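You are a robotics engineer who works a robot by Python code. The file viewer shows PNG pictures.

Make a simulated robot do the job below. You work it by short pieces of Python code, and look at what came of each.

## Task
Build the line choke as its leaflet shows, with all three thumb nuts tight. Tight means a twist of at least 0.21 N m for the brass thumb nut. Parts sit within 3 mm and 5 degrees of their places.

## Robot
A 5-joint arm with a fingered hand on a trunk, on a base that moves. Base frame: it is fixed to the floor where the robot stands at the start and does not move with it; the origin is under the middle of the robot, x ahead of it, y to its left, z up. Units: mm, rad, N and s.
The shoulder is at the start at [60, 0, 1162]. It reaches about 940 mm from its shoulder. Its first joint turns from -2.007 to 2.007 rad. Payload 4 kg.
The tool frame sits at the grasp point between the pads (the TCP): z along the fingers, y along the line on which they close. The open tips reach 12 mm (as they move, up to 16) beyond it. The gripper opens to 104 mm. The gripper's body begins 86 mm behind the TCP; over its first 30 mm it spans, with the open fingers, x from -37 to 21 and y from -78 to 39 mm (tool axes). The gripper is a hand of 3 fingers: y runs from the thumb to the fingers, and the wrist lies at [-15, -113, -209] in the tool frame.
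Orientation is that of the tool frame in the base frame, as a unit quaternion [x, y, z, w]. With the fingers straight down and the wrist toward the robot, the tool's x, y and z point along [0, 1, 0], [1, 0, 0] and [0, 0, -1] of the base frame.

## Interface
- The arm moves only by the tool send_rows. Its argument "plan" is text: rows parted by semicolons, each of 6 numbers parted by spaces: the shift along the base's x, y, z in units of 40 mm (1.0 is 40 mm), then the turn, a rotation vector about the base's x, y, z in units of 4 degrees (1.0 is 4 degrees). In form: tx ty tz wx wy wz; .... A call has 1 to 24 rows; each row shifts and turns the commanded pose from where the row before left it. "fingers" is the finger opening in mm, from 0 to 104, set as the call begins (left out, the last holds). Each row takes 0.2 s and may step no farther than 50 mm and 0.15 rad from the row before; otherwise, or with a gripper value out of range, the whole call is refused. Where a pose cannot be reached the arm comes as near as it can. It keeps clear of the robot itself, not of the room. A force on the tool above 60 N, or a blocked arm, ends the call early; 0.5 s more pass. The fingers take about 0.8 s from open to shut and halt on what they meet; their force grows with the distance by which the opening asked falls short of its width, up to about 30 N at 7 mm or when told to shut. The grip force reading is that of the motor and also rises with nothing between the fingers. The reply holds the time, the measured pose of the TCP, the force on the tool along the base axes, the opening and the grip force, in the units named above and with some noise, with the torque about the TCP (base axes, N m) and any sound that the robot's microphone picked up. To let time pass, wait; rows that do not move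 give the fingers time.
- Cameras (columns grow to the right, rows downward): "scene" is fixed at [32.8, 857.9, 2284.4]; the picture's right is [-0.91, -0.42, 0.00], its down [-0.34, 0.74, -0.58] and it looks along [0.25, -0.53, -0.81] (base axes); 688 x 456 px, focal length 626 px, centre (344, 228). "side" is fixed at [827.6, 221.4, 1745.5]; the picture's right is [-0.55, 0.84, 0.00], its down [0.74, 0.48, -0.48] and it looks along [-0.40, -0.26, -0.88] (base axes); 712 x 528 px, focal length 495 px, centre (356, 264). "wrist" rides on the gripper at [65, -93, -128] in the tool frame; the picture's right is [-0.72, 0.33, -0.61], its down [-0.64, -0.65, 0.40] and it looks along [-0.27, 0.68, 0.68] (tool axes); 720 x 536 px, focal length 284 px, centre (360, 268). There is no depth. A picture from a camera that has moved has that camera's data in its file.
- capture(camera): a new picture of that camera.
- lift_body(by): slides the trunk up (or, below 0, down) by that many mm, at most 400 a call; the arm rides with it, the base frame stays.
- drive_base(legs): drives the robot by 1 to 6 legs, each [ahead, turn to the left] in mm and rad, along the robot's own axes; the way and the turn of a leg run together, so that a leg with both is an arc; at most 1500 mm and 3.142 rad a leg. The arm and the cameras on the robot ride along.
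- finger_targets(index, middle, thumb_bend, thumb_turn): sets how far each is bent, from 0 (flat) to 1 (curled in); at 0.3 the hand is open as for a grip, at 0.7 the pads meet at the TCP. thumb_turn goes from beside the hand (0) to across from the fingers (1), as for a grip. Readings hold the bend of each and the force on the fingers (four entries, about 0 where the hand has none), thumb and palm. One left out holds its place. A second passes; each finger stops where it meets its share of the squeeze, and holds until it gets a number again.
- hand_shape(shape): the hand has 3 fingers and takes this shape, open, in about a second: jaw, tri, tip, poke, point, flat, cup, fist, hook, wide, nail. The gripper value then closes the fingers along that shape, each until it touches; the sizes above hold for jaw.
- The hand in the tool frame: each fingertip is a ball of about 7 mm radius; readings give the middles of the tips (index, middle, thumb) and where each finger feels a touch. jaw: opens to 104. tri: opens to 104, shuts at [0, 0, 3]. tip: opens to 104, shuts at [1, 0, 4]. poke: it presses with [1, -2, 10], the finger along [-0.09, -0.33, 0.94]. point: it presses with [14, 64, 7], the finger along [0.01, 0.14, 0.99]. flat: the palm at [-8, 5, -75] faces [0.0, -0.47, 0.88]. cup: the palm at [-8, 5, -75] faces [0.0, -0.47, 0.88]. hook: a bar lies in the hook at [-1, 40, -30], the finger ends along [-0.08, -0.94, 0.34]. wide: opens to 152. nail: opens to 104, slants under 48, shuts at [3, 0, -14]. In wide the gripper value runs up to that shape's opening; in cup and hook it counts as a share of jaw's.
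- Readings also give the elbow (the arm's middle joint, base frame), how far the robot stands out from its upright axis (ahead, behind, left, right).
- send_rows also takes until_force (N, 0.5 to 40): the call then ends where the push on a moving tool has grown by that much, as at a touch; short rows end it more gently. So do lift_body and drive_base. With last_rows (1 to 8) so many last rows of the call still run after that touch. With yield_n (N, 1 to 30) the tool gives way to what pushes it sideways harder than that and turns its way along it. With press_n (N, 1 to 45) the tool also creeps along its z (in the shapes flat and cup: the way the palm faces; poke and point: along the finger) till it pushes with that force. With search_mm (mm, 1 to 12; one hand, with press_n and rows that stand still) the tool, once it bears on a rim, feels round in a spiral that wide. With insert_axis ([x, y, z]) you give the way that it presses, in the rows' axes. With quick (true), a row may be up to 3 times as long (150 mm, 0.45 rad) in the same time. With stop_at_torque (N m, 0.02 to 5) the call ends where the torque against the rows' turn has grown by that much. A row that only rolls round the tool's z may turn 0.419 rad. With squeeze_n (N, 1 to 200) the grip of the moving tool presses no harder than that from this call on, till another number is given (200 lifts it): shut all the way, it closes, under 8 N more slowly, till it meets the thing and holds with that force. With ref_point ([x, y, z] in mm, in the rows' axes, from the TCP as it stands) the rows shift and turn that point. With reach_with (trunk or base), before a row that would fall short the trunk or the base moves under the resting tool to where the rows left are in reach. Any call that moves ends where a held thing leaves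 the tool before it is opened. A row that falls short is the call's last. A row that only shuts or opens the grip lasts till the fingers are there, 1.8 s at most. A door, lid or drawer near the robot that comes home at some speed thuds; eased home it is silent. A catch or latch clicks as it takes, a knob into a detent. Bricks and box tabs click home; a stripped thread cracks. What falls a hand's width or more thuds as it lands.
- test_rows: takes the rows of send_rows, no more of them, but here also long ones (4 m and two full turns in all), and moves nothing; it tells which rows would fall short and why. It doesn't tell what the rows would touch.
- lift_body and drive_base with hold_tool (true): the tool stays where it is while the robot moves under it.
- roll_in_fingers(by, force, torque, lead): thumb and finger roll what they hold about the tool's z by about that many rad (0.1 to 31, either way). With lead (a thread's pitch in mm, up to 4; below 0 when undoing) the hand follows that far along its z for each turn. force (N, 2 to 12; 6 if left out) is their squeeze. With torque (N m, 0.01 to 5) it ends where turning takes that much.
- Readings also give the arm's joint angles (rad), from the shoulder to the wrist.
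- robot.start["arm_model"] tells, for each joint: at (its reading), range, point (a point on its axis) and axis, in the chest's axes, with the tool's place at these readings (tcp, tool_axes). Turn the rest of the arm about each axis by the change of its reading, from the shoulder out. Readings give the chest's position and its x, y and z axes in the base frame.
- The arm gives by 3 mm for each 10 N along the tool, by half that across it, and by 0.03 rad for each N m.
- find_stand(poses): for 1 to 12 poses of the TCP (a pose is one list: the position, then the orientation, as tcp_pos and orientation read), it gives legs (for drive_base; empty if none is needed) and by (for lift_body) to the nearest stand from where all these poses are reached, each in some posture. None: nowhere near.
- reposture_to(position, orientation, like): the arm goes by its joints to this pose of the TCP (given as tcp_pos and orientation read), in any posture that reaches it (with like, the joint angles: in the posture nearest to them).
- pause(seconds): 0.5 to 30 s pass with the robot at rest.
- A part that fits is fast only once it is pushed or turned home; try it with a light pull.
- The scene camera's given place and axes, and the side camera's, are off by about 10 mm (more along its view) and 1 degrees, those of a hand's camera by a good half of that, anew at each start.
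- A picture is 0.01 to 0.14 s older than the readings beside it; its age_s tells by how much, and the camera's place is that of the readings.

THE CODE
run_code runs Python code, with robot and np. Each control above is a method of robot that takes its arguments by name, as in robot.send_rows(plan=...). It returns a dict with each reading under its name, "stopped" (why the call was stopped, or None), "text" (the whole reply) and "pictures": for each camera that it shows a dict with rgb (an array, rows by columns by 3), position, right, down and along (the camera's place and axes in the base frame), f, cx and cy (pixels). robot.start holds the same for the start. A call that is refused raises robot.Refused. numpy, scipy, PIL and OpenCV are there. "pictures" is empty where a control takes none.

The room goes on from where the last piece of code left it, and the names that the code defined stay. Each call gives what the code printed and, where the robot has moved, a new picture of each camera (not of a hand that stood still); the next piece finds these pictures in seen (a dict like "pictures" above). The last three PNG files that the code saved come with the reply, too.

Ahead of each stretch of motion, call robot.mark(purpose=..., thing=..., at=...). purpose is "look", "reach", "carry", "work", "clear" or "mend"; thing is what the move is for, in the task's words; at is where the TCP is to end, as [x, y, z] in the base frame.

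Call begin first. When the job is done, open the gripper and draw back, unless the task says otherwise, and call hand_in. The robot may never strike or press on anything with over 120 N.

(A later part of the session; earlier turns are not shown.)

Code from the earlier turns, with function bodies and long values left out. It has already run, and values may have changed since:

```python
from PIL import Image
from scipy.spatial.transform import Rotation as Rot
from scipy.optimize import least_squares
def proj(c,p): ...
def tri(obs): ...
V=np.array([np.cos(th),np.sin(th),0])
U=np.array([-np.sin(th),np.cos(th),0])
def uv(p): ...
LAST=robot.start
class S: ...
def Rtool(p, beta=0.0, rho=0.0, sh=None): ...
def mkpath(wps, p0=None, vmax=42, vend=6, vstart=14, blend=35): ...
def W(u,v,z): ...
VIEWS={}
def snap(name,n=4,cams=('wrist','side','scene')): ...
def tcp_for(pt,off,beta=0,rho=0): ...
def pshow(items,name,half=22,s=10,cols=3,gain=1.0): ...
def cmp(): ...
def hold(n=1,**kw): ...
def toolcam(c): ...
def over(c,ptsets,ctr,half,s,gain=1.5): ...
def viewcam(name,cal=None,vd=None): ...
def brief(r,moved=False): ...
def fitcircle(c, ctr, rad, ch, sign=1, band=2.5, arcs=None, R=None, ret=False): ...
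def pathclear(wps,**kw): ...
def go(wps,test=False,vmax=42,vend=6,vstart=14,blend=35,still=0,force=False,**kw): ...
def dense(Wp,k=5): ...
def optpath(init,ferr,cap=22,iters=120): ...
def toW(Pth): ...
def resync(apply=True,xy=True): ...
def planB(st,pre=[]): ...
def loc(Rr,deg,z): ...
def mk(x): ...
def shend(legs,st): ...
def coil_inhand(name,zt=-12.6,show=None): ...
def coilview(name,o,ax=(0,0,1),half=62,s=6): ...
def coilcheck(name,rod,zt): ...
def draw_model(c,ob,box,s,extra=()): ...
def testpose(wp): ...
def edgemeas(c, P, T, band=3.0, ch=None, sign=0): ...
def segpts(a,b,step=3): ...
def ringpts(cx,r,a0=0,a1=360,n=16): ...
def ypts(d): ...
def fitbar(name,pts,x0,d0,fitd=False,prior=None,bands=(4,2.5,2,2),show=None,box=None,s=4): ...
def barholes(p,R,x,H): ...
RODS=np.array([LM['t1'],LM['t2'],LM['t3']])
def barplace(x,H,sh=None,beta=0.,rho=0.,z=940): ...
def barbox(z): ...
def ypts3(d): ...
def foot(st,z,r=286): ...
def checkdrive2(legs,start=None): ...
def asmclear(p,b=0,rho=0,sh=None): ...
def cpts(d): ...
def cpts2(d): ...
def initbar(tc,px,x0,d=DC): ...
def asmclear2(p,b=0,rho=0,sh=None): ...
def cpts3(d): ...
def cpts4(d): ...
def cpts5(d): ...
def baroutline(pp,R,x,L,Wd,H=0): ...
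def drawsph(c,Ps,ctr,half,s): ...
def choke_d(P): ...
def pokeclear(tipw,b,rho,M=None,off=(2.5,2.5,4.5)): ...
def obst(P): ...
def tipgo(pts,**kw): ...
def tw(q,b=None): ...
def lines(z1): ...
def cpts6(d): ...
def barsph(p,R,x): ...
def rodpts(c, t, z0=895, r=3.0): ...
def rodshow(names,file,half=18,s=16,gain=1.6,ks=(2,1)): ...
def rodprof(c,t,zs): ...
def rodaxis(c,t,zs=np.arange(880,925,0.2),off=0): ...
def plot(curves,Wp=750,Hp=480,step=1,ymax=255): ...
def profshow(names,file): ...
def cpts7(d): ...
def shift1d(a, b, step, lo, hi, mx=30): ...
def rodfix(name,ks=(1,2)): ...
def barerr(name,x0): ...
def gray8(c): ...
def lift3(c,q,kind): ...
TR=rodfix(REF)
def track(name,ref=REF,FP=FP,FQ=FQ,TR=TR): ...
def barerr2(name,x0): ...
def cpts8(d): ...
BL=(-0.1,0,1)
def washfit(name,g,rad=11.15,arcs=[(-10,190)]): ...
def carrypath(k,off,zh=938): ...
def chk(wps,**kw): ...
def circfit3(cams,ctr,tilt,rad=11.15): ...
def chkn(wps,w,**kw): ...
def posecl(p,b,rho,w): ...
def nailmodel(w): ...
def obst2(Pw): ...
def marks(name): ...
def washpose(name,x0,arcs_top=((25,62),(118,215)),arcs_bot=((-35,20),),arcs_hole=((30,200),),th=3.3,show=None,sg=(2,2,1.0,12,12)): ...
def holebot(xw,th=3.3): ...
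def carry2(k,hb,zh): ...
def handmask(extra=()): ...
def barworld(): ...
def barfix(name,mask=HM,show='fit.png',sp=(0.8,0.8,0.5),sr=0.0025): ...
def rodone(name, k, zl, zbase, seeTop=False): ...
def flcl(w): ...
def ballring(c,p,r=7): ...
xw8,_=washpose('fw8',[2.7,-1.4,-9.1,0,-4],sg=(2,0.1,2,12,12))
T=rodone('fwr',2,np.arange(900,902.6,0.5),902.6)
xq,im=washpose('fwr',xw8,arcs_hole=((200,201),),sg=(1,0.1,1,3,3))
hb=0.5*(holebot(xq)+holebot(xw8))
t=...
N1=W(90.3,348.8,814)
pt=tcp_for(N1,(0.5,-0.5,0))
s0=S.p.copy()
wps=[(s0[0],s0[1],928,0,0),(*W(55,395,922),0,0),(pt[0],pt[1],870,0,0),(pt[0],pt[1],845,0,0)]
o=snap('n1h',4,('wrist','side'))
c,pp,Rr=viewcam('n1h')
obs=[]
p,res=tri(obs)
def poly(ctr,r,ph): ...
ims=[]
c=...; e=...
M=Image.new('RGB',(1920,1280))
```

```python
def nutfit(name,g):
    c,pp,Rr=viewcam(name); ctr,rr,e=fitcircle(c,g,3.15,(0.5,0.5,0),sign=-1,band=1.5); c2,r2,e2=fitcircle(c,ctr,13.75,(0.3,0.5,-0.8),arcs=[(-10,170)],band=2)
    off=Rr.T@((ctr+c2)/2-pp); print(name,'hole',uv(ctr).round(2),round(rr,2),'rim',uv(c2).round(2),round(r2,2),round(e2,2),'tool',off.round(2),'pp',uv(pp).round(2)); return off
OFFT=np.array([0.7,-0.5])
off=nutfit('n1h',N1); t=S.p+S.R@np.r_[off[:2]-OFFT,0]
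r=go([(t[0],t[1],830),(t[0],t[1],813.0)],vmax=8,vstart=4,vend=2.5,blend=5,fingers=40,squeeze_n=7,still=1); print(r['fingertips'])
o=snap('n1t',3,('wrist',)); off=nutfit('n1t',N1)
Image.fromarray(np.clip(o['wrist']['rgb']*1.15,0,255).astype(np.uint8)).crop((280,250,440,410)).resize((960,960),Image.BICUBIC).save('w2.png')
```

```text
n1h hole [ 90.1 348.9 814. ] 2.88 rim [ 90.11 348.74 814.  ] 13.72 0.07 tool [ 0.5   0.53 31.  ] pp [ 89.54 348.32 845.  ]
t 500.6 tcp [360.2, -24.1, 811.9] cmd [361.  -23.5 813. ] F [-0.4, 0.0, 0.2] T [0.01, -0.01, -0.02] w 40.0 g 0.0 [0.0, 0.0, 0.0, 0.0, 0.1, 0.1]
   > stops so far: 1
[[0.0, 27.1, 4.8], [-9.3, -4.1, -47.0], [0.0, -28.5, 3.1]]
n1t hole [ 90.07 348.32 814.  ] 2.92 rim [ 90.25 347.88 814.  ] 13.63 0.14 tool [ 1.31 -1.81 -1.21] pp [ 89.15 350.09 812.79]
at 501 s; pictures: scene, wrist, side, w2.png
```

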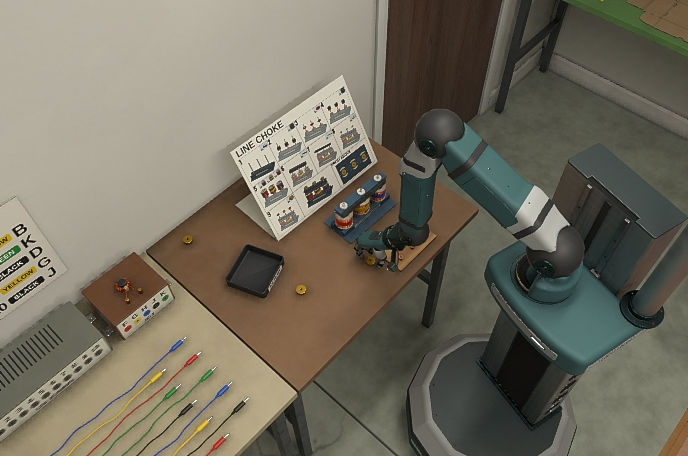

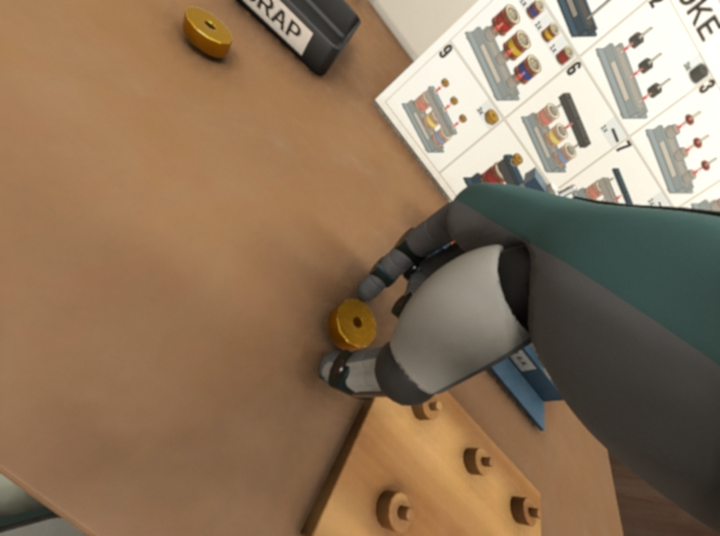

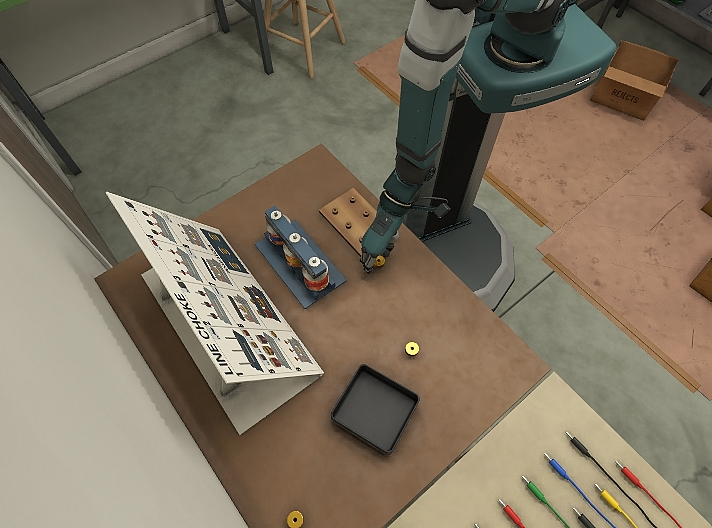

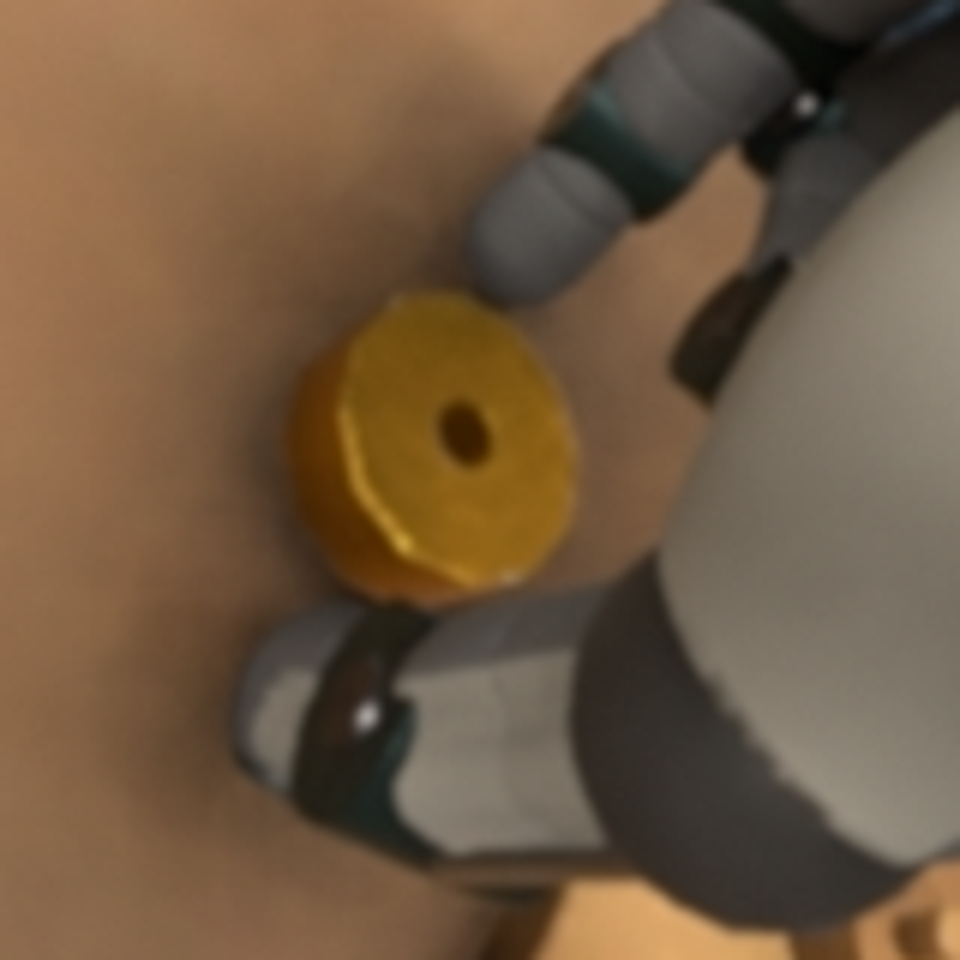

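```python
t=S.p+S.R@np.array([0.9,-0.7,0])
r=go([t],vmax=1.5,vstart=1.5,vend=1.5,fingers=0,squeeze_n=7,still=5); print(r['fingertips'])
if r['finger forces'][4]<5: r=hold(2); print(r['fingertips'])
robot.mark(purpose='carry',thing='brass thumb nut',at=[float(RODS[0][0]),float(RODS[0][1]),929.])
r=go([(t[0],t[1],828)],vmax=7,vstart=3,vend=5,still=1); print(r['fingertips'])
o=snap('n1l',3,('wrist',))
def nutpose(name,x0,sg=(2,2,2,8,8),show='w.png',arcs_top=((20,65),(115,215)),arcs_bot=((-40,25),),rad=13.7):
    tc=toolcam(VIEWS[name]['wrist']); x=np.array(x0,float)
    def ring(r,z,arcs):
        a=np.radians(np.concatenate([np.arange(a0,a1+.1,5 if r>5 else 15) for a0,a1 in arcs])); return np.c_[r*np.cos(a),r*np.sin(a),z+0*a],np.c_[-np.sin(a),np.cos(a),0*a]
    E=[ring(rad,0,arcs_top),ring(rad,10,arcs_bot),ring(rad-0.2,0.2,((-50,10),)),ring(3.0,0.2,((0,359),))]; P0=np.vstack([e[0] for e in E]); T0=np.vstack([e[1] for e in E])
    def mod(x):
        R=Rot.from_rotvec(np.radians([x[3],x[4],0])).as_matrix(); return P0@R.T+x[:3],T0@R.T
    for b in (3,2,1.5,1.5):
        q,n,st=edgemeas(tc,*mod(x),band=b); w=np.clip(st/8,0.1,1)
        so=least_squares(lambda y:np.r_[((proj(tc,mod(y)[0])-q)*n).sum(1)*w/0.3,(y-x0)/np.array(sg)],x,loss='cauchy'); x=so.x
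    print(name,'nut',x.round(2),'sd',np.sqrt(np.diag(np.linalg.inv(so.jac.T@so.jac))).round(2),'med',(np.median(np.abs(so.fun))*0.3).round(2))
    R=Rot.from_rotvec(np.radians([x[3],x[4],0])).as_matrix(); full=[ring(r,z,((0,359),))[0]@R.T+x[:3] for r,z in ((rad,0),(rad,10),(3.0,0.2))]
    return x,over(tc,full,x[:3]+[0,0,4],40,11,1.6)
xt,im0=nutpose('n1t',[1.3,-1.8,-1.2,0,0]); xn,im=nutpose('n1l',[0.3,-1.0,-1.2,0,0])
M=Image.new('RGB',(1760,880)); M.paste(im0,(0,0)); M.paste(im,(880,0)); M.save('w.png')
```

```text
t 502.3 tcp [360.3, -23.2, 813.8] cmd [360.4 -22.5 813. ] F [-0.1, 0.5, 0.9] T [0.01, -0.01, -0.01] w 21.1 g 6.3 [6.5, 0.0, 0.0, 0.0, 6.6, 0.1]
   > mean force: [0.17, 0.05, 0.47]
   > touch: [[-1.7, 13.9, 3.2], -, [0.7, -12.5, 3.2]]
   > stops so far: 1
[[0.2, 18.9, 4.0], [-9.1, -4.2, -52.1], [0.6, -18.6, 2.6]]
t 503.2 tcp [359.0, -22.6, 828.0] cmd [360.4 -22.5 828. ] F [-0.6, -1.0, -1.0] T [0.02, -0.02, 0.01] w 20.8 g 7.1 [6.4, 0.0, 0.0, 0.0, 6.5, 0.0]
   > touch: [[-1.6, 13.3, 3.2], -, [2.1, -12.9, 3.7]]
   > stops so far: 1
[[0.2, 18.9, 4.0], [-8.9, -3.0, -58.0], [0.6, -18.6, 2.6]]
n1t nut [ 0.55 -0.58 -0.06  2.01 -0.53] sd [0.24 0.33 0.45 0.79 0.67] med 0.2
n1l nut [-2.67  5.19  5.3   0.41 -2.94] sd [0.24 0.43 0.55 0.97 0.65] med 0.33
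at 503 s; pictures: scene, wrist, side, w.png
```

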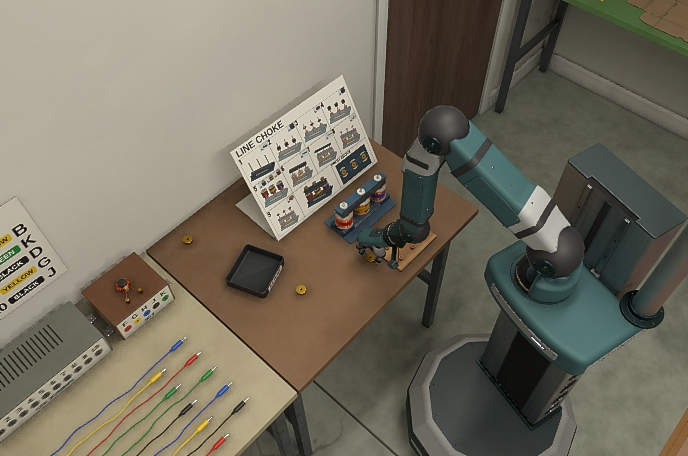

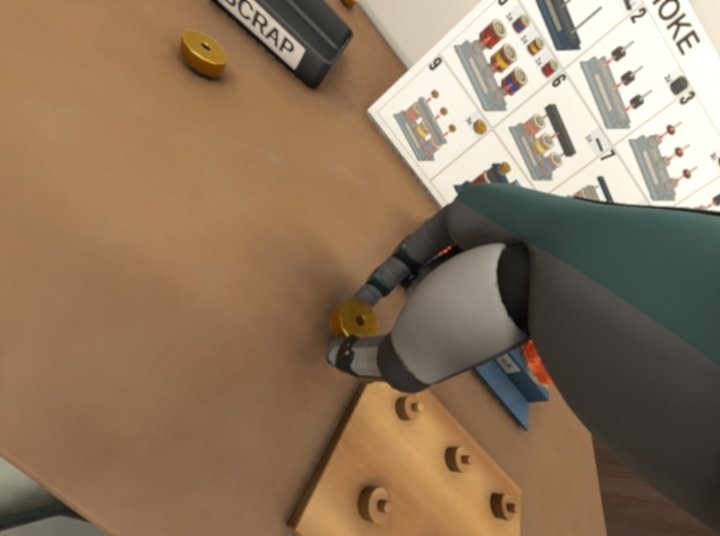

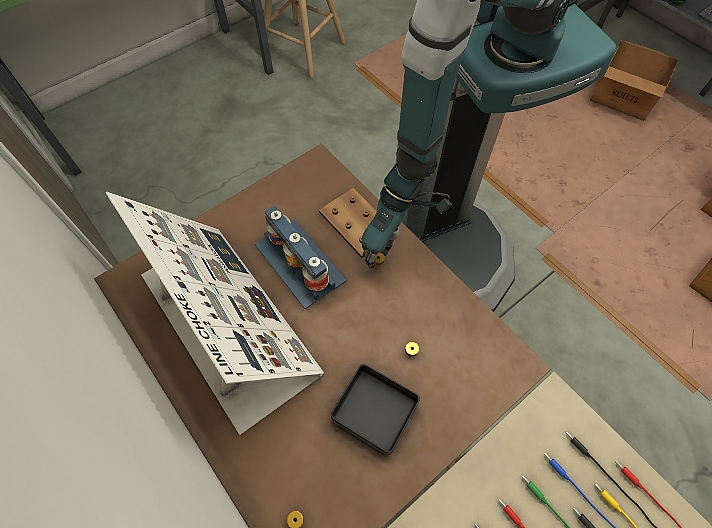

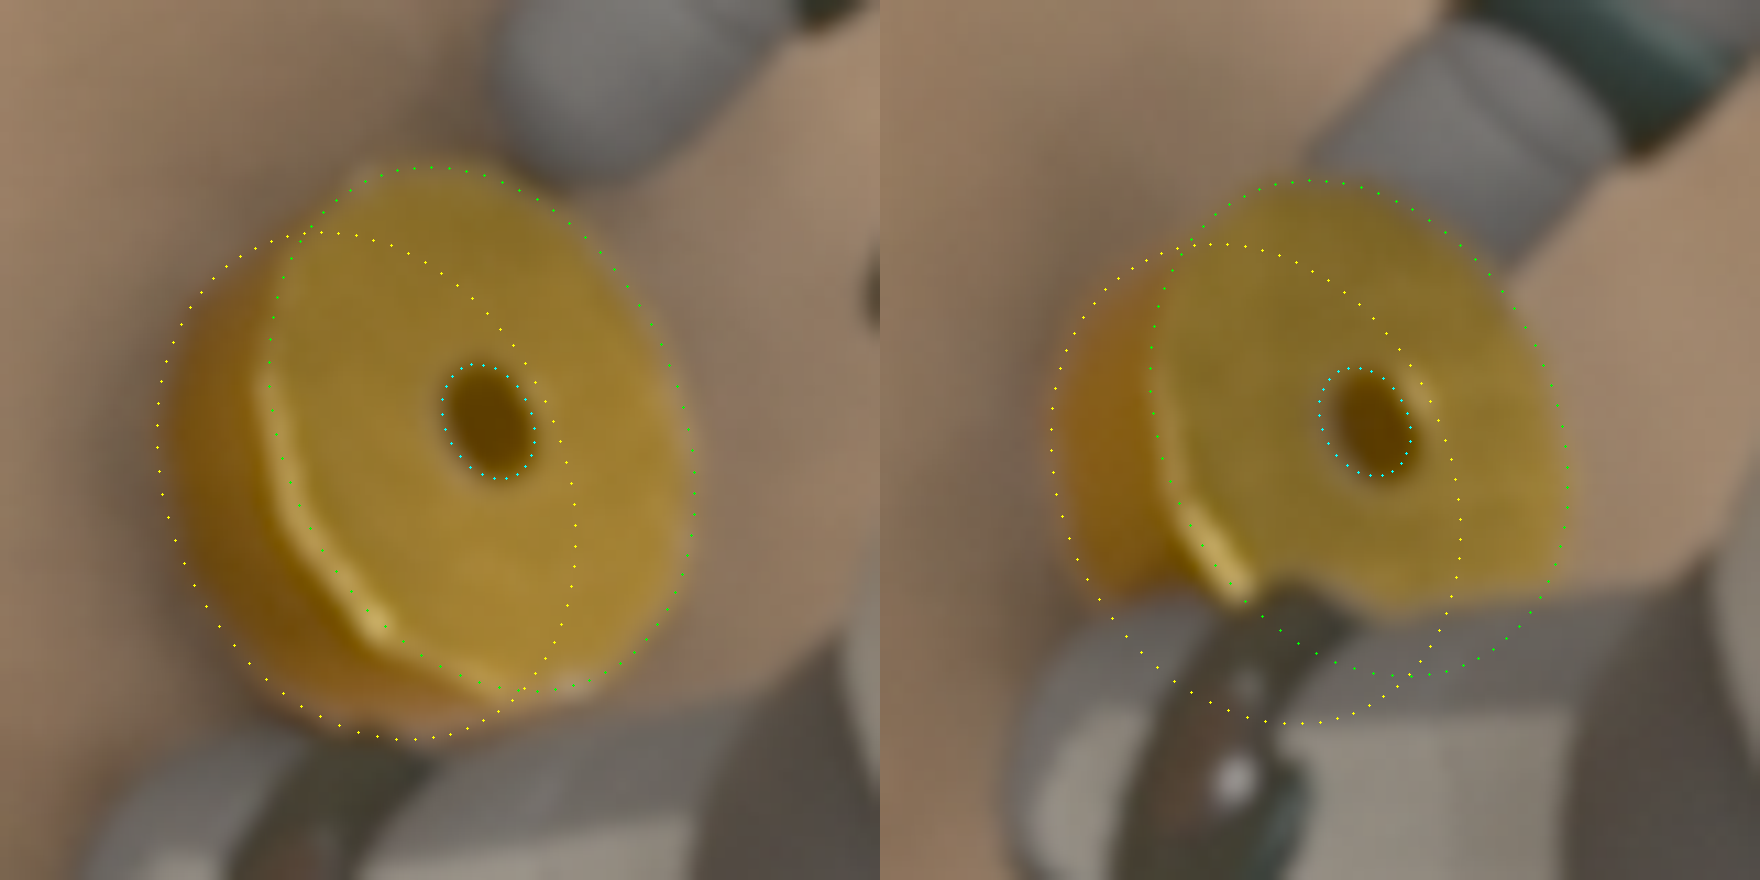

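```python
import inspect
o=snap('n1a',5)
x,im=nutpose('n1a',[0.3,0.2,-0.5,0,0],sg=(2,0.1,2,8,8)); im.save('w.png')
print(LAST['text'])
wps,pt=carry2(1,x[:3],946); print([uv(np.array(w[:3])).round(1) for w in wps]); go(wps,test=True); pathclear(wps)
Image.fromarray(np.clip(o['wrist']['rgb'],0,255).astype(np.uint8)).save('a.png')
Image.fromarray(np.clip(o['side']['rgb'],0,255).astype(np.uint8)).save('b.png')
```

```text
n1a nut [-2.77  5.36  5.52  0.46 -3.04] sd [0.24 0.43 0.56 0.99 0.63] med 0.34
time_s: 503.2
tcp_pos: [359.0, -22.6, 828.0]
orientation: [0.76, 0.649, 0.0, 0.002]
ft_force: [-0.6, -1.0, -1.0]
ft_torque: [0.02, -0.02, 0.01]
width: 20.8
gripper_force: 7.1
shape: tip
bend: [0.6, 1.0, 0.62, 1.0]
finger forces: [6.4, 0.0, 0.0, 0.0, 6.5, 0.0]
fingertips: [[0.2, 18.9, 4.0], [-8.9, -3.0, -58.0], [0.6, -18.6, 2.6]]
touch: [[-1.6, 13.3, 3.2], -, [2.1, -12.9, 3.7]]
joint angles: [1.143, 0.869, 0.0, 2.279, 0.0, -0.654, -0.003]
elbow: [211.8, -15.2, 1393.5]
joints allow a turn about the tool's z of: [0.0, 0.0]
trunk travel left (down, up): [-714.0, 276.0]
robot x, y, heading: [-101.3, -14.3, 0.983]
stands out: [290.0, 286.0, 326.0, 434.0]
chest position: [-102.2, -19.1, 1200.5]
chest axes: [[0.5543, 0.8323, 0.0001], [-0.8323, 0.5543, 0.0001], [0.0, -0.0001, 1.0]]
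stops so far: 1
[array([ 78.3, 358.5, 890. ]), array([  2.3, 413.2, 949. ]), array([-86.1, 476.7, 946. ])]
10 rows ok
min ((126.2, 'fing-leaf'), [-86.0, 477.0, 946.0], 449) D 344 449
at 503 s; pictures: scene, wrist, side, w.png, a.png, b.png
```

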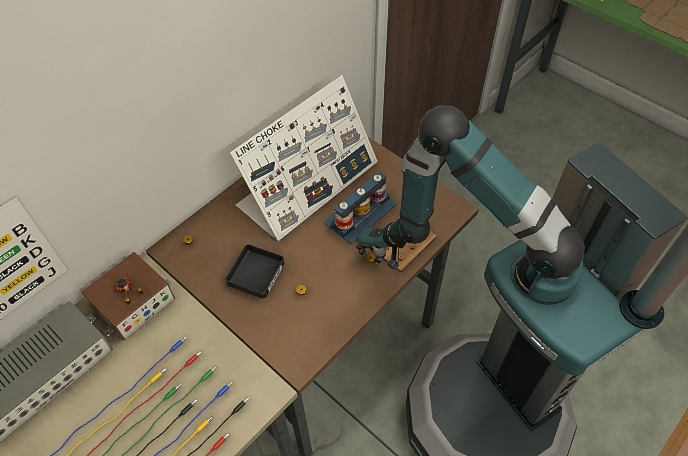

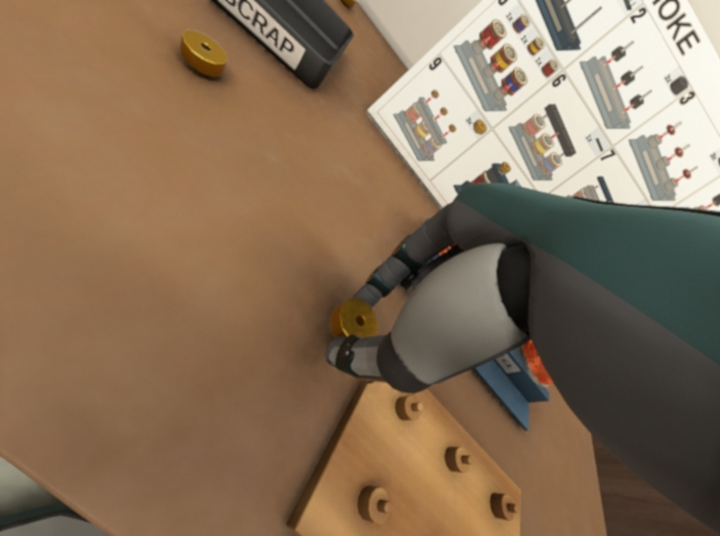

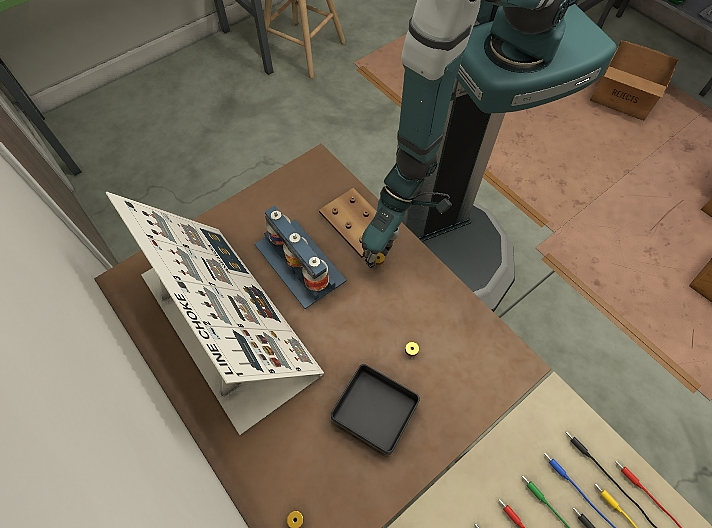

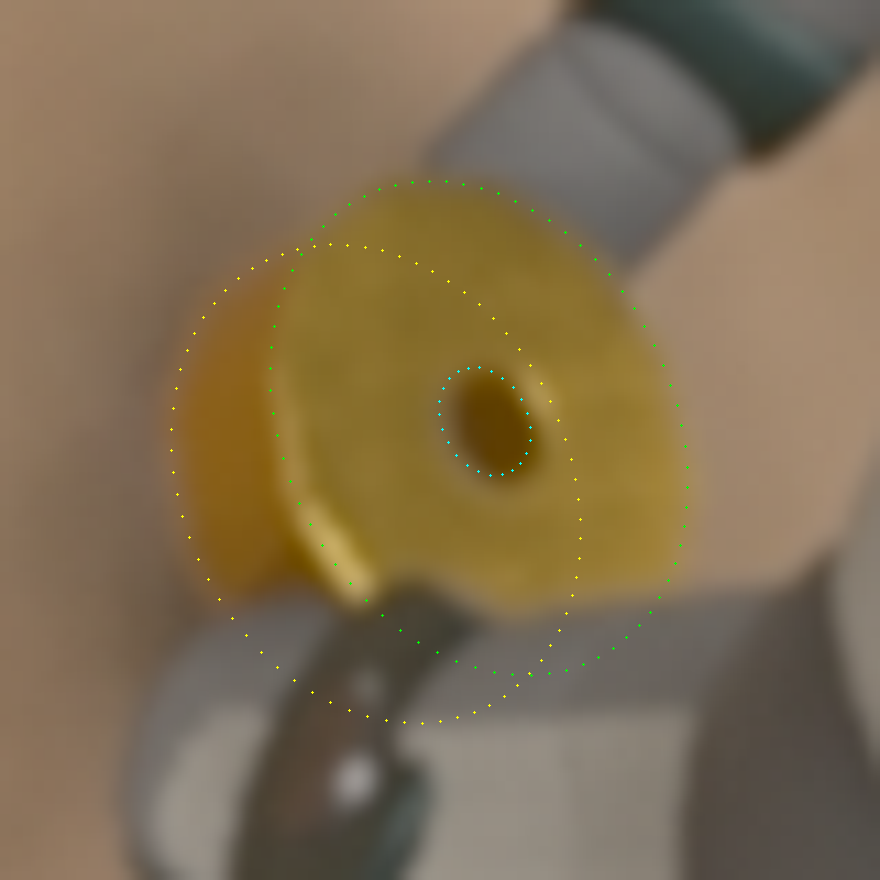

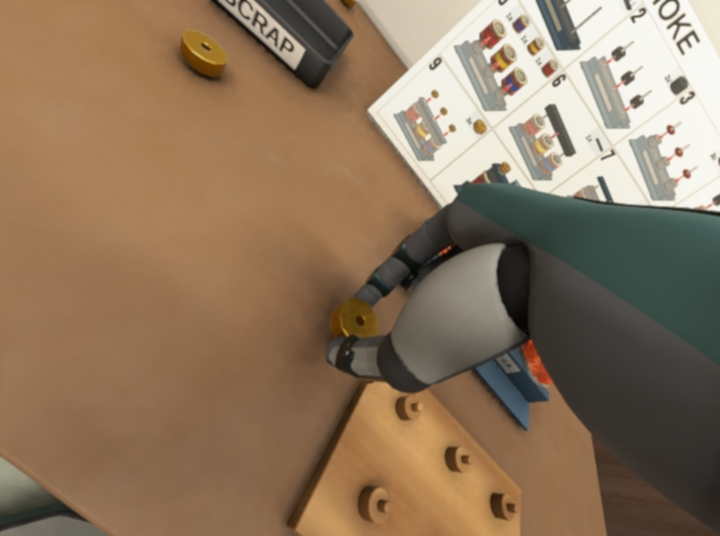

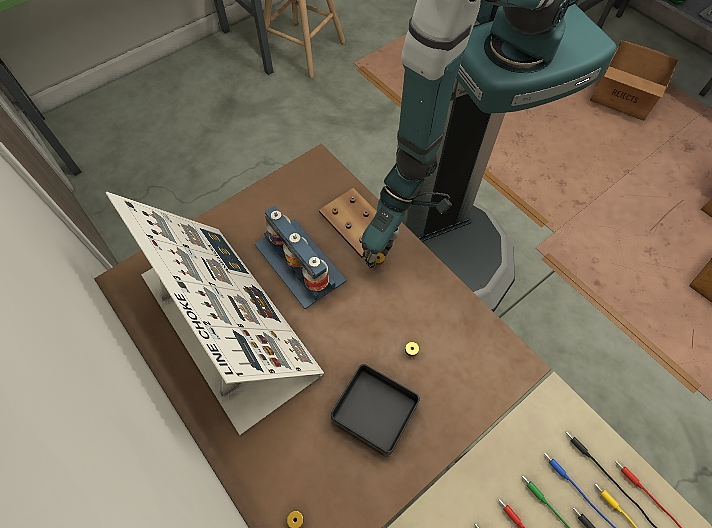

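```python
def nutpose2(name,y0,x0=(0.3,-0.5,0,0,13.1,9.5,3.0),sg=(3,3,8,8,1,1,0.5),arcs_top=((20,65),(115,215)),arcs_bot=((-40,25),),quiet=False):
    tc=toolcam(VIEWS[name]['wrist']); x0=np.array(x0,float); x=x0.copy()
    def ring(r,z,arcs,st=5):
        a=np.radians(np.concatenate([np.arange(a0,a1+.1,st) for a0,a1 in arcs])); return np.c_[r*np.cos(a),r*np.sin(a),z+0*a],np.c_[-np.sin(a),np.cos(a),0*a]
    def mod(x):
        rad,h,rh=x[4:7]
        E=[ring(rad,0,arcs_top),ring(rad,h,arcs_bot),ring(rad-0.2,0.2,((-50,10),)),ring(rh,0.2,((0,359),),15)]; P0=np.vstack([e[0] for e in E]); T0=np.vstack([e[1] for e in E])
        R=Rot.from_rotvec(np.radians([x[2],x[3],0])).as_matrix(); return P0@R.T+[x[0],y0,x[1]],T0@R.T
    for b in (3,2,1.5,1.5):
        q,n,st=edgemeas(tc,*mod(x),band=b); w=np.clip(st/8,0.1,1)
        so=least_squares(lambda y:np.r_[((proj(tc,mod(y)[0])-q)*n).sum(1)*w/0.3,(y-x0)/np.array(sg)],x,loss='soft_l1'); x=so.x
    print(name,'nut x,z,tiltx,tilty,rad,h,rh',x.round(2),'sd',np.sqrt(np.diag(np.linalg.inv(so.jac.T@so.jac))).round(2),'med',(np.median(np.abs(so.fun))*0.3).round(2))
    R=Rot.from_rotvec(np.radians([x[2],x[3],0])).as_matrix(); c=np.array([x[0],y0,x[1]]); full=[ring(r,z,((0,359),))[0]@R.T+c for r,z in ((x[4],0),(x[4],x[5]),(x[6],0.2))]
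    return c,R,over(tc,full,c+[0,0,4],40,11,1.6)
c,Rn,im=nutpose2('n1a',0.2); im.save('w.png')
c2_,Rn2,im2=nutpose2('n1a',0.2,sg=(3,3,0.1,0.1,1,1,0.5)); im2.save('w2.png')
```

```text
n1a nut x,z,tiltx,tilty,rad,h,rh [ 0.56 -1.3   1.   -1.53 13.2   8.92  2.8 ] sd [0.09 0.11 0.78 0.63 0.09 0.22 0.09] med 0.3
n1a nut x,z,tiltx,tilty,rad,h,rh [ 0.43 -1.16  0.01 -0.04 13.32  8.7   2.79] sd [0.07 0.1  0.1  0.11 0.06 0.19 0.08] med 0.33
at 503 s; pictures: w.png, w2.png
```

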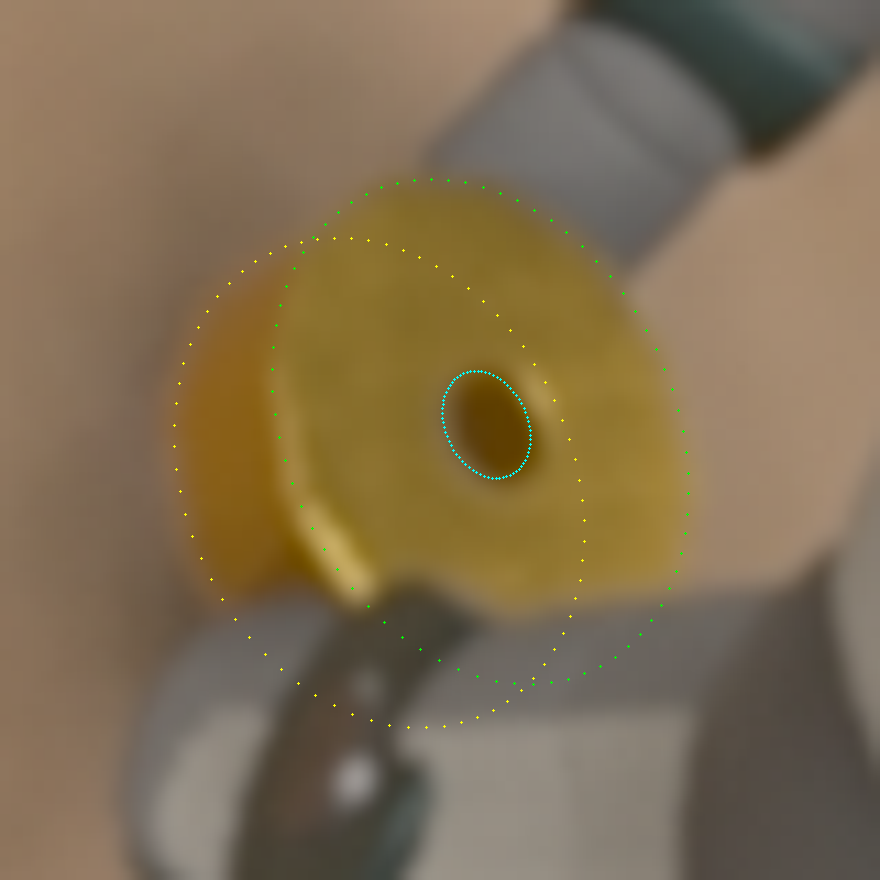

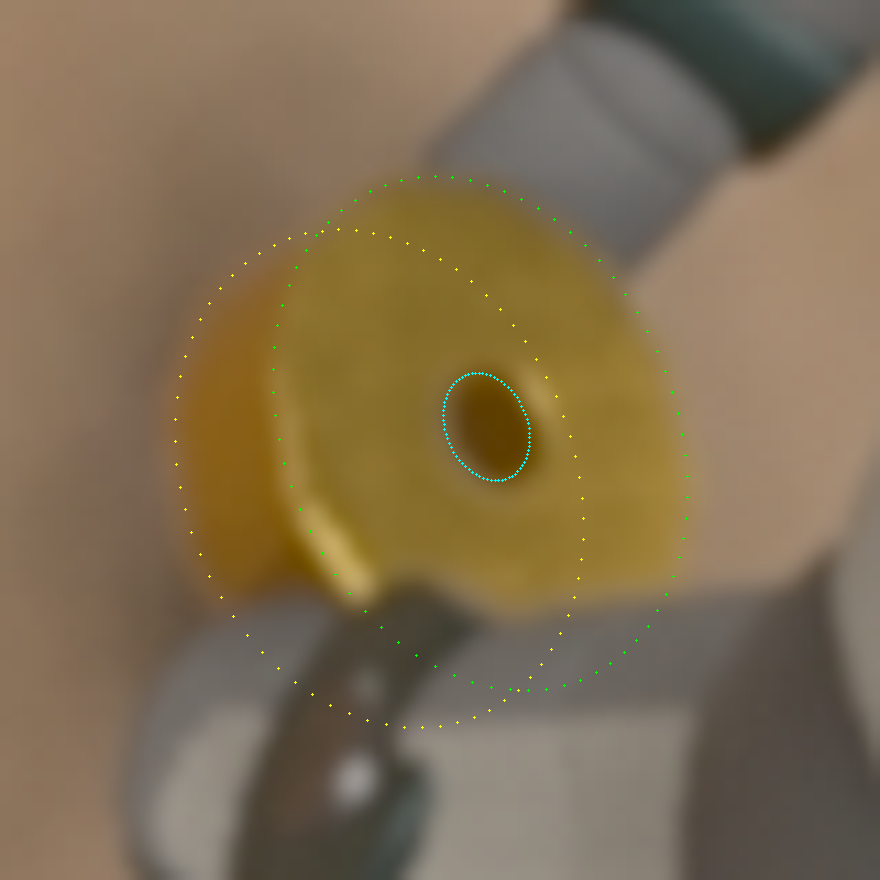

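```python
HB=np.array([0.35,0.2,13.0])
wps,pt=carry2(1,HB,945)
def nutclear(wps,**kw):
    worst={}
    for q in mkpath(wps,vmax=4,vstart=4,vend=4,**kw):
        R=Rtool(q[:3],q[3],q[4]); P=np.array([[0,0,4,15.],[0,19,4,8],[0,-19,3,8],[0,32,-20,10],[0,-32,-20,11],[-10,42,-46,10],[0,-42,-50,14]])
        for k,v_ in choke_d(np.c_[q[:3]+P[:,:3]@R.T,P[:,3]]).items(): worst[k]=min(worst.get(k,(99,0)),(round(float(v_.min()),1),round(q[2])))
    print(sorted((v_,k) for k,v_ in worst.items())[:5]); return min(v_[0] for v_ in worst.values())
assert nutclear(wps)>5
robot.mark(purpose='carry',thing='brass thumb nut',at=[float(v) for v in np.r_[pt[:2],931]])
r=go(wps,vmax=36,vstart=10); print(r['touch'],r['width'])
o=snap('n1b',5); c,Rn,im=nutpose2('n1b',0.2); im.save('w.png')
cam=viewcam('n1b')[0]
over(cam,[rodpts(cam,np.r_[TR[k][:2],917],906) for k in range(3)],np.r_[TR[0][:2],915],60,8,1.5).save('a.png')
```

```text
[((9.0, 945), 'rod'), ((30.0, 945), 'yoke'), ((53.0, 945), 'coil'), ((70.8, 832), 'rail'), ((99, 0), 'leaf')]
t 505.9 tcp [430.7, -236.3, 946.3] cmd [ 429.4 -235.2  945. ] F [-0.8, 0.1, -1.0] T [-0.01, 0.0, 0.02] w 20.8 g 7.1 [6.3, 0.0, 0.1, 0.0, 6.2, 0.0]
   > touch: [[-0.8, 15.3, 4.0], -, [1.5, -13.1, 3.2]]
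   > stops so far: 1
[[-0.8, 15.3, 4.0], None, [1.5, -13.1, 3.2]] 20.8
n1b nut x,z,tiltx,tilty,rad,h,rh [ 0.42 -1.62  1.76 -0.06 13.33  9.48  2.81] sd [0.07 0.08 0.69 0.55 0.08 0.19 0.05] med 0.17
at 506 s; pictures: scene, wrist, side, w.png, a.png
```

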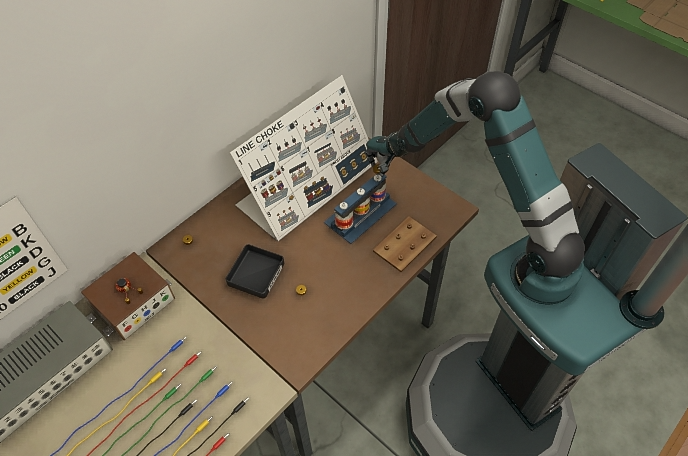

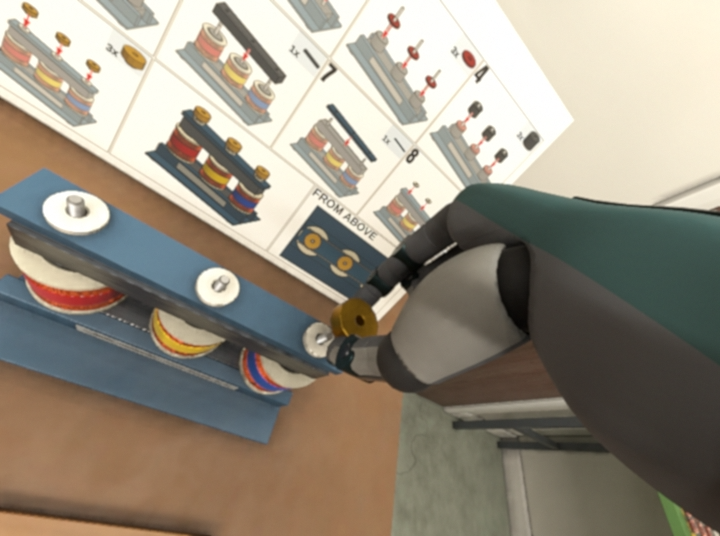

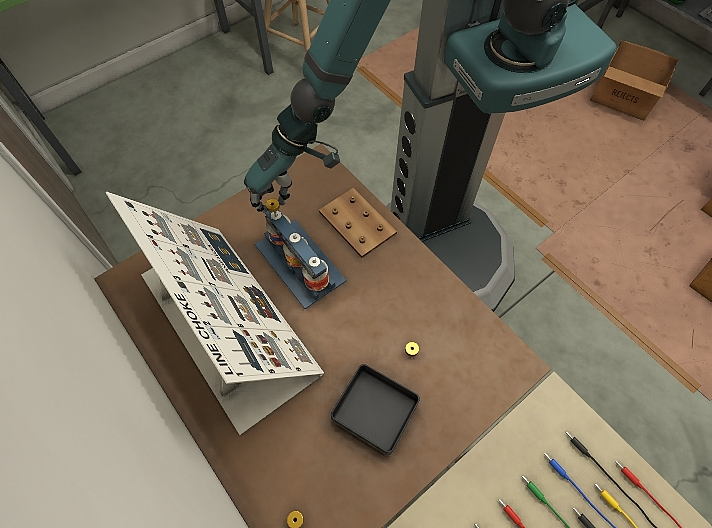

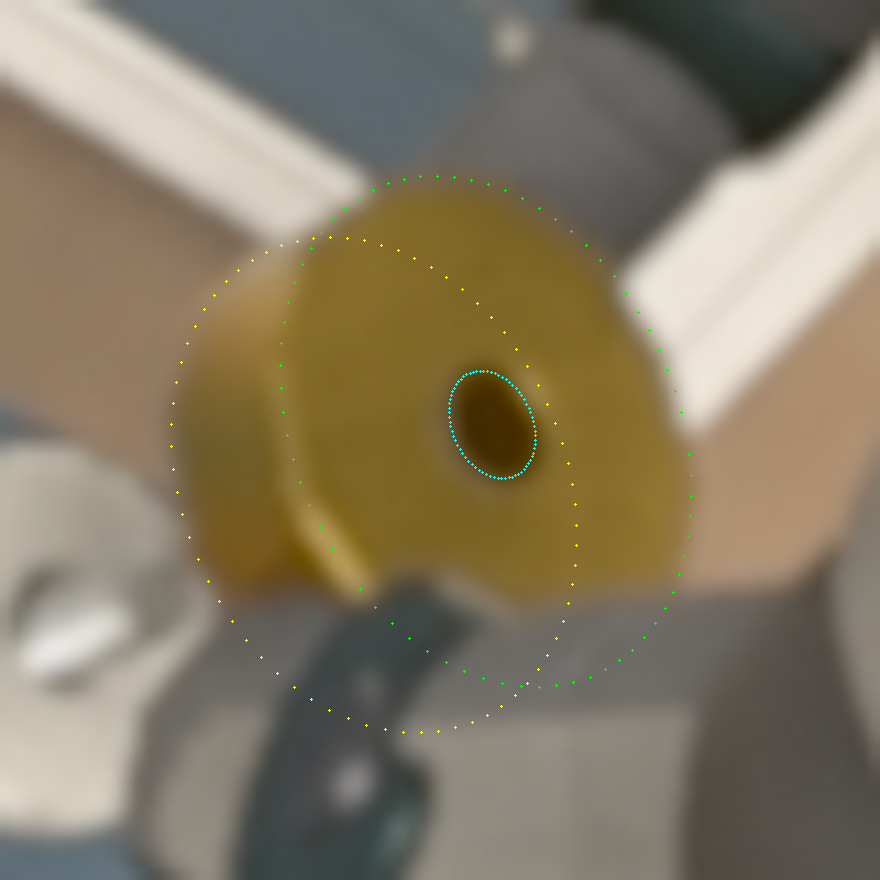

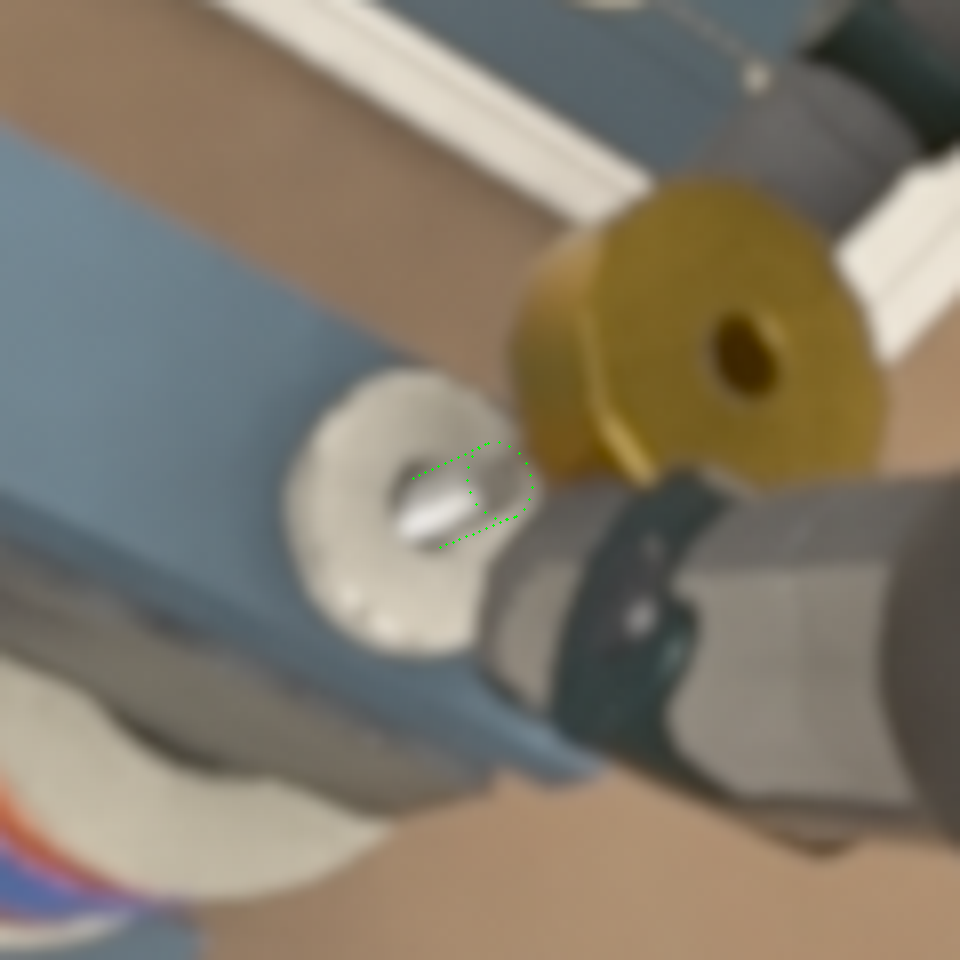

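```python
cam,pp,Rr=viewcam('n1b'); print(pp,S.p,VIEWS['n1b']['wrist']['sd'])
ims=[over(cam,[rodpts(cam,np.r_[TR[k][:2],917],906)],np.r_[TR[k][:2],910],30,10,1.0) for k in range(3)]
ims2=[over(cam,[],np.r_[TR[k][:2],910],30,10,0.7) for k in range(3)]
M=Image.new('RGB',(1800,1200))
for k in range(3): M.paste(ims[k],(600*k,0)); M.paste(ims2[k],(600*k,600))
M.save('a.png')
```

```text
[ 430.32 -235.87  945.52] [ 429.38 -235.17  945.  ] [0. 0. 0.]
at 506 s; pictures: a.png
```

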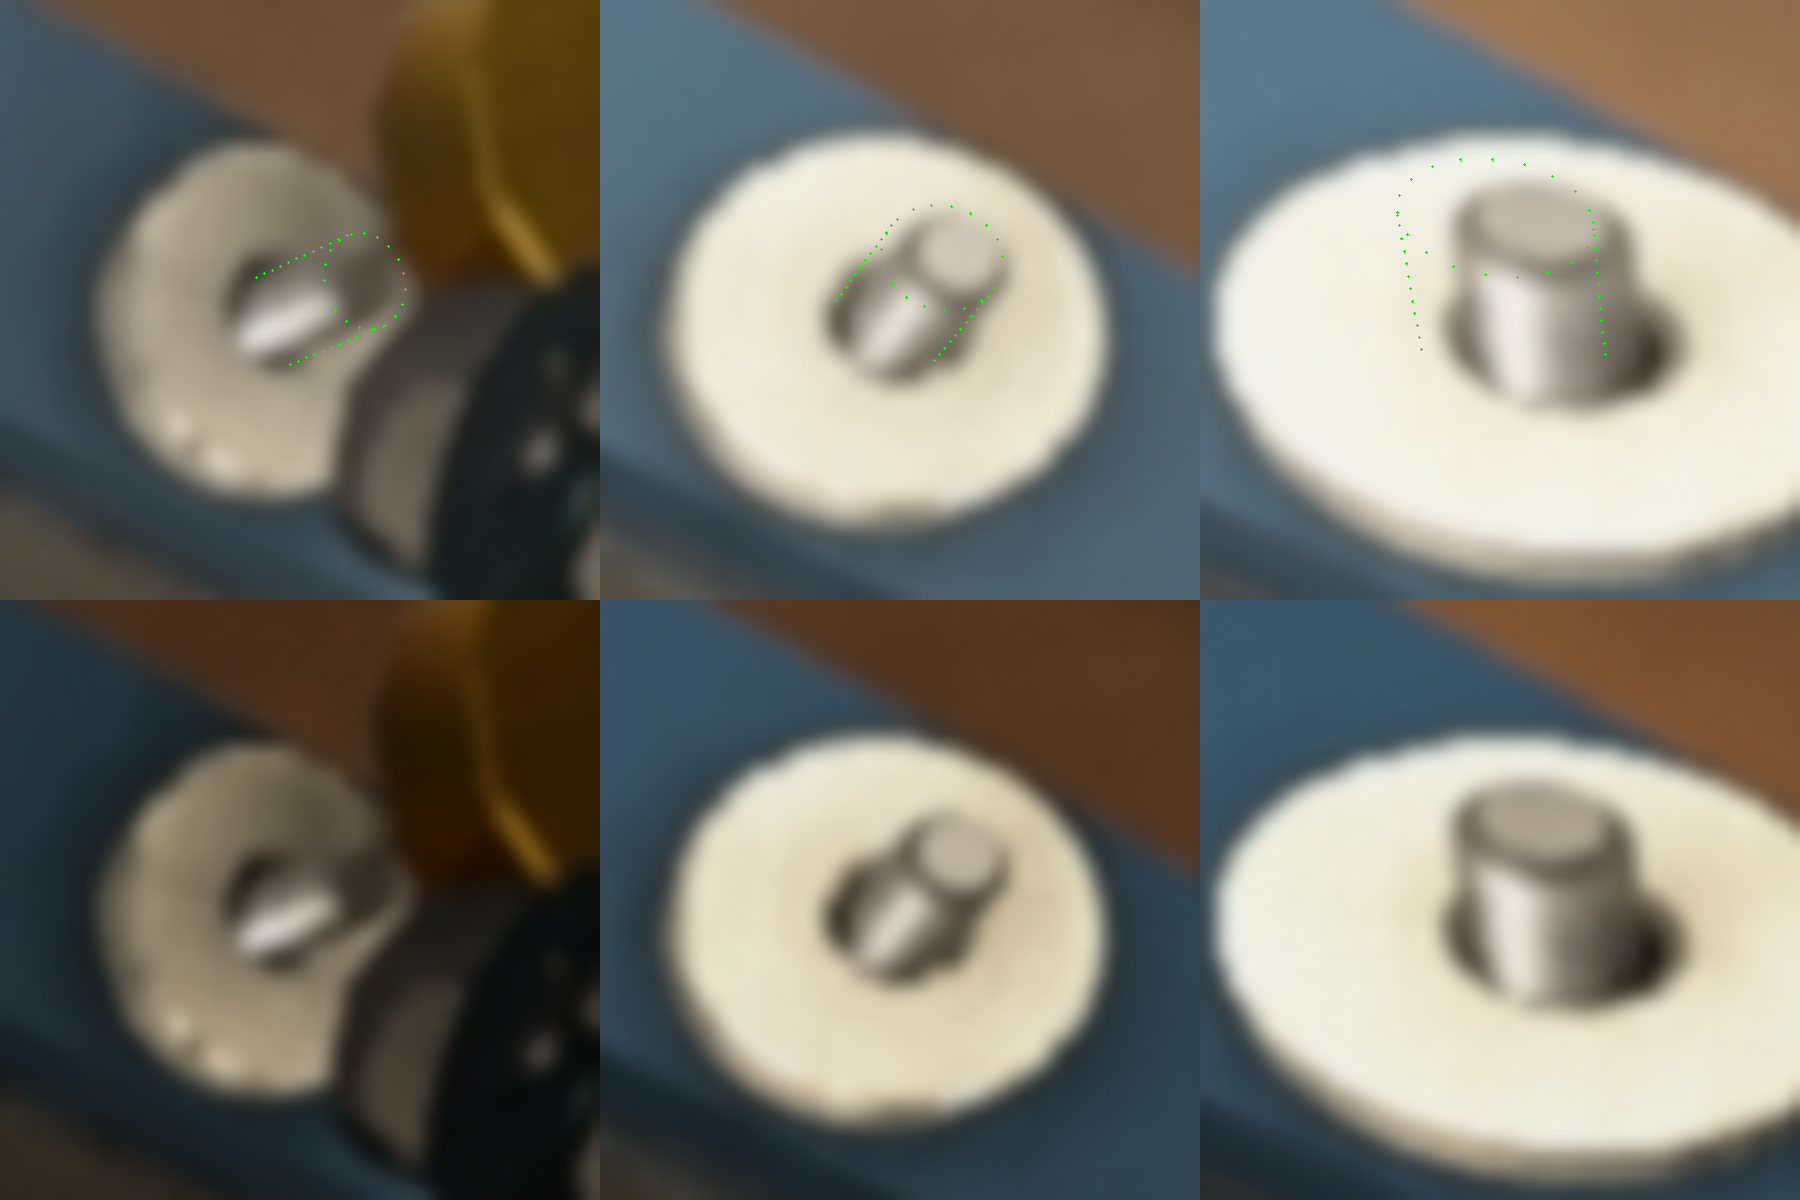

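```python
def tipsolve(name,k,pix,zt=917.0,sp=(0.4,0.3,0.5),rs=0.004):
    # pix: dict rod index -> pixel of the tip's centre. gives rod k's tip in the tool frame
    cam,pp,Rr=viewcam(name); ks=sorted(pix); P=np.array([np.r_[TR[i][:2],zt] for i in ks]); Q=np.array([pix[i] for i in ks])
    def mv(x,P): return (P-pp)@Rot.from_rotvec(x[3:6]).as_matrix().T+pp+x[:3]
    f=lambda x:np.r_[((proj(cam,mv(x,P))-Q)/np.array([sp[i] for i in ks])[:,None]).ravel(),x[:3]/1.0,x[3:6]/rs]
    so=least_squares(f,np.zeros(6)); x=so.x; C=np.linalg.inv(so.jac.T@so.jac)
    t=mv(x,np.r_[TR[k][:2],zt][None])[0]
    print(name,'shift',x[:3].round(2),'rot',x[3:].round(4),'res',so.fun[:2*len(ks)].round(1),'sd',np.sqrt(np.diag(C))[:3].round(2),'tip in tool',(Rr.T@(t-pp)).round(2))
    return Rr.T@(t-pp)
def org(cam,k,half=30): return proj(cam,np.r_[TR[k][:2],910]).astype(int)-half
pix={0:org(cam,0)+[36.6,28.4],1:org(cam,1)+[35.7,25.6],2:org(cam,2)+[34.1,22.2]}
t=tipsolve('n1b',0,pix); t=tipsolve('n1b',0,{0:pix[0]}); t=tipsolve('n1b',0,{0:pix[0],1:pix[1]})
for k in range(3):
    ctr,rr,e=fitcircle(cam,np.r_[TR[k][:2],906],11.15,BL,arcs=[(-10,190)]); print(k,uv(ctr-np.r_[TR[k][:2],906]).round(2),rr,e)
print(c, Rn@[0,0,14]+c)
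```

```text
n1b shift [ 0.25 -0.77 -0.92] rot [-0.   -0.   -0.01] res [ 0.3 -0.6  0.1  0.4 -0.5 -0.1] sd [0.26 0.2  0.39] tip in tool [-0.16 -1.02 29.44]
n1b shift [-0.17 -0.07 -0.01] rot [-0.  0.  0.] res [-0. -0.] sd [0.35 0.57 0.83] tip in tool [ 0.23 -1.74 28.53]
n1b shift [ 0.09 -0.64 -0.47] rot [ 0. -0. -0.] res [ 0.7 -0.5 -0.5  0.3] sd [0.31 0.22 0.54] tip in tool [-0.09 -1.23 28.99]
0 [0.   0.51 0.  ] 11.221799128943669 0.13854459895368976
1 [-0.33  1.07  0.  ] 11.018915978120317 0.041958699390708176
2 [-1.04  1.69  0.  ] 11.05185325734883 0.04511773207345371
[ 0.42  0.2  -1.62] [ 0.41 -0.23 12.37]
at 506 s; pictures: none, as the robot has not moved
```

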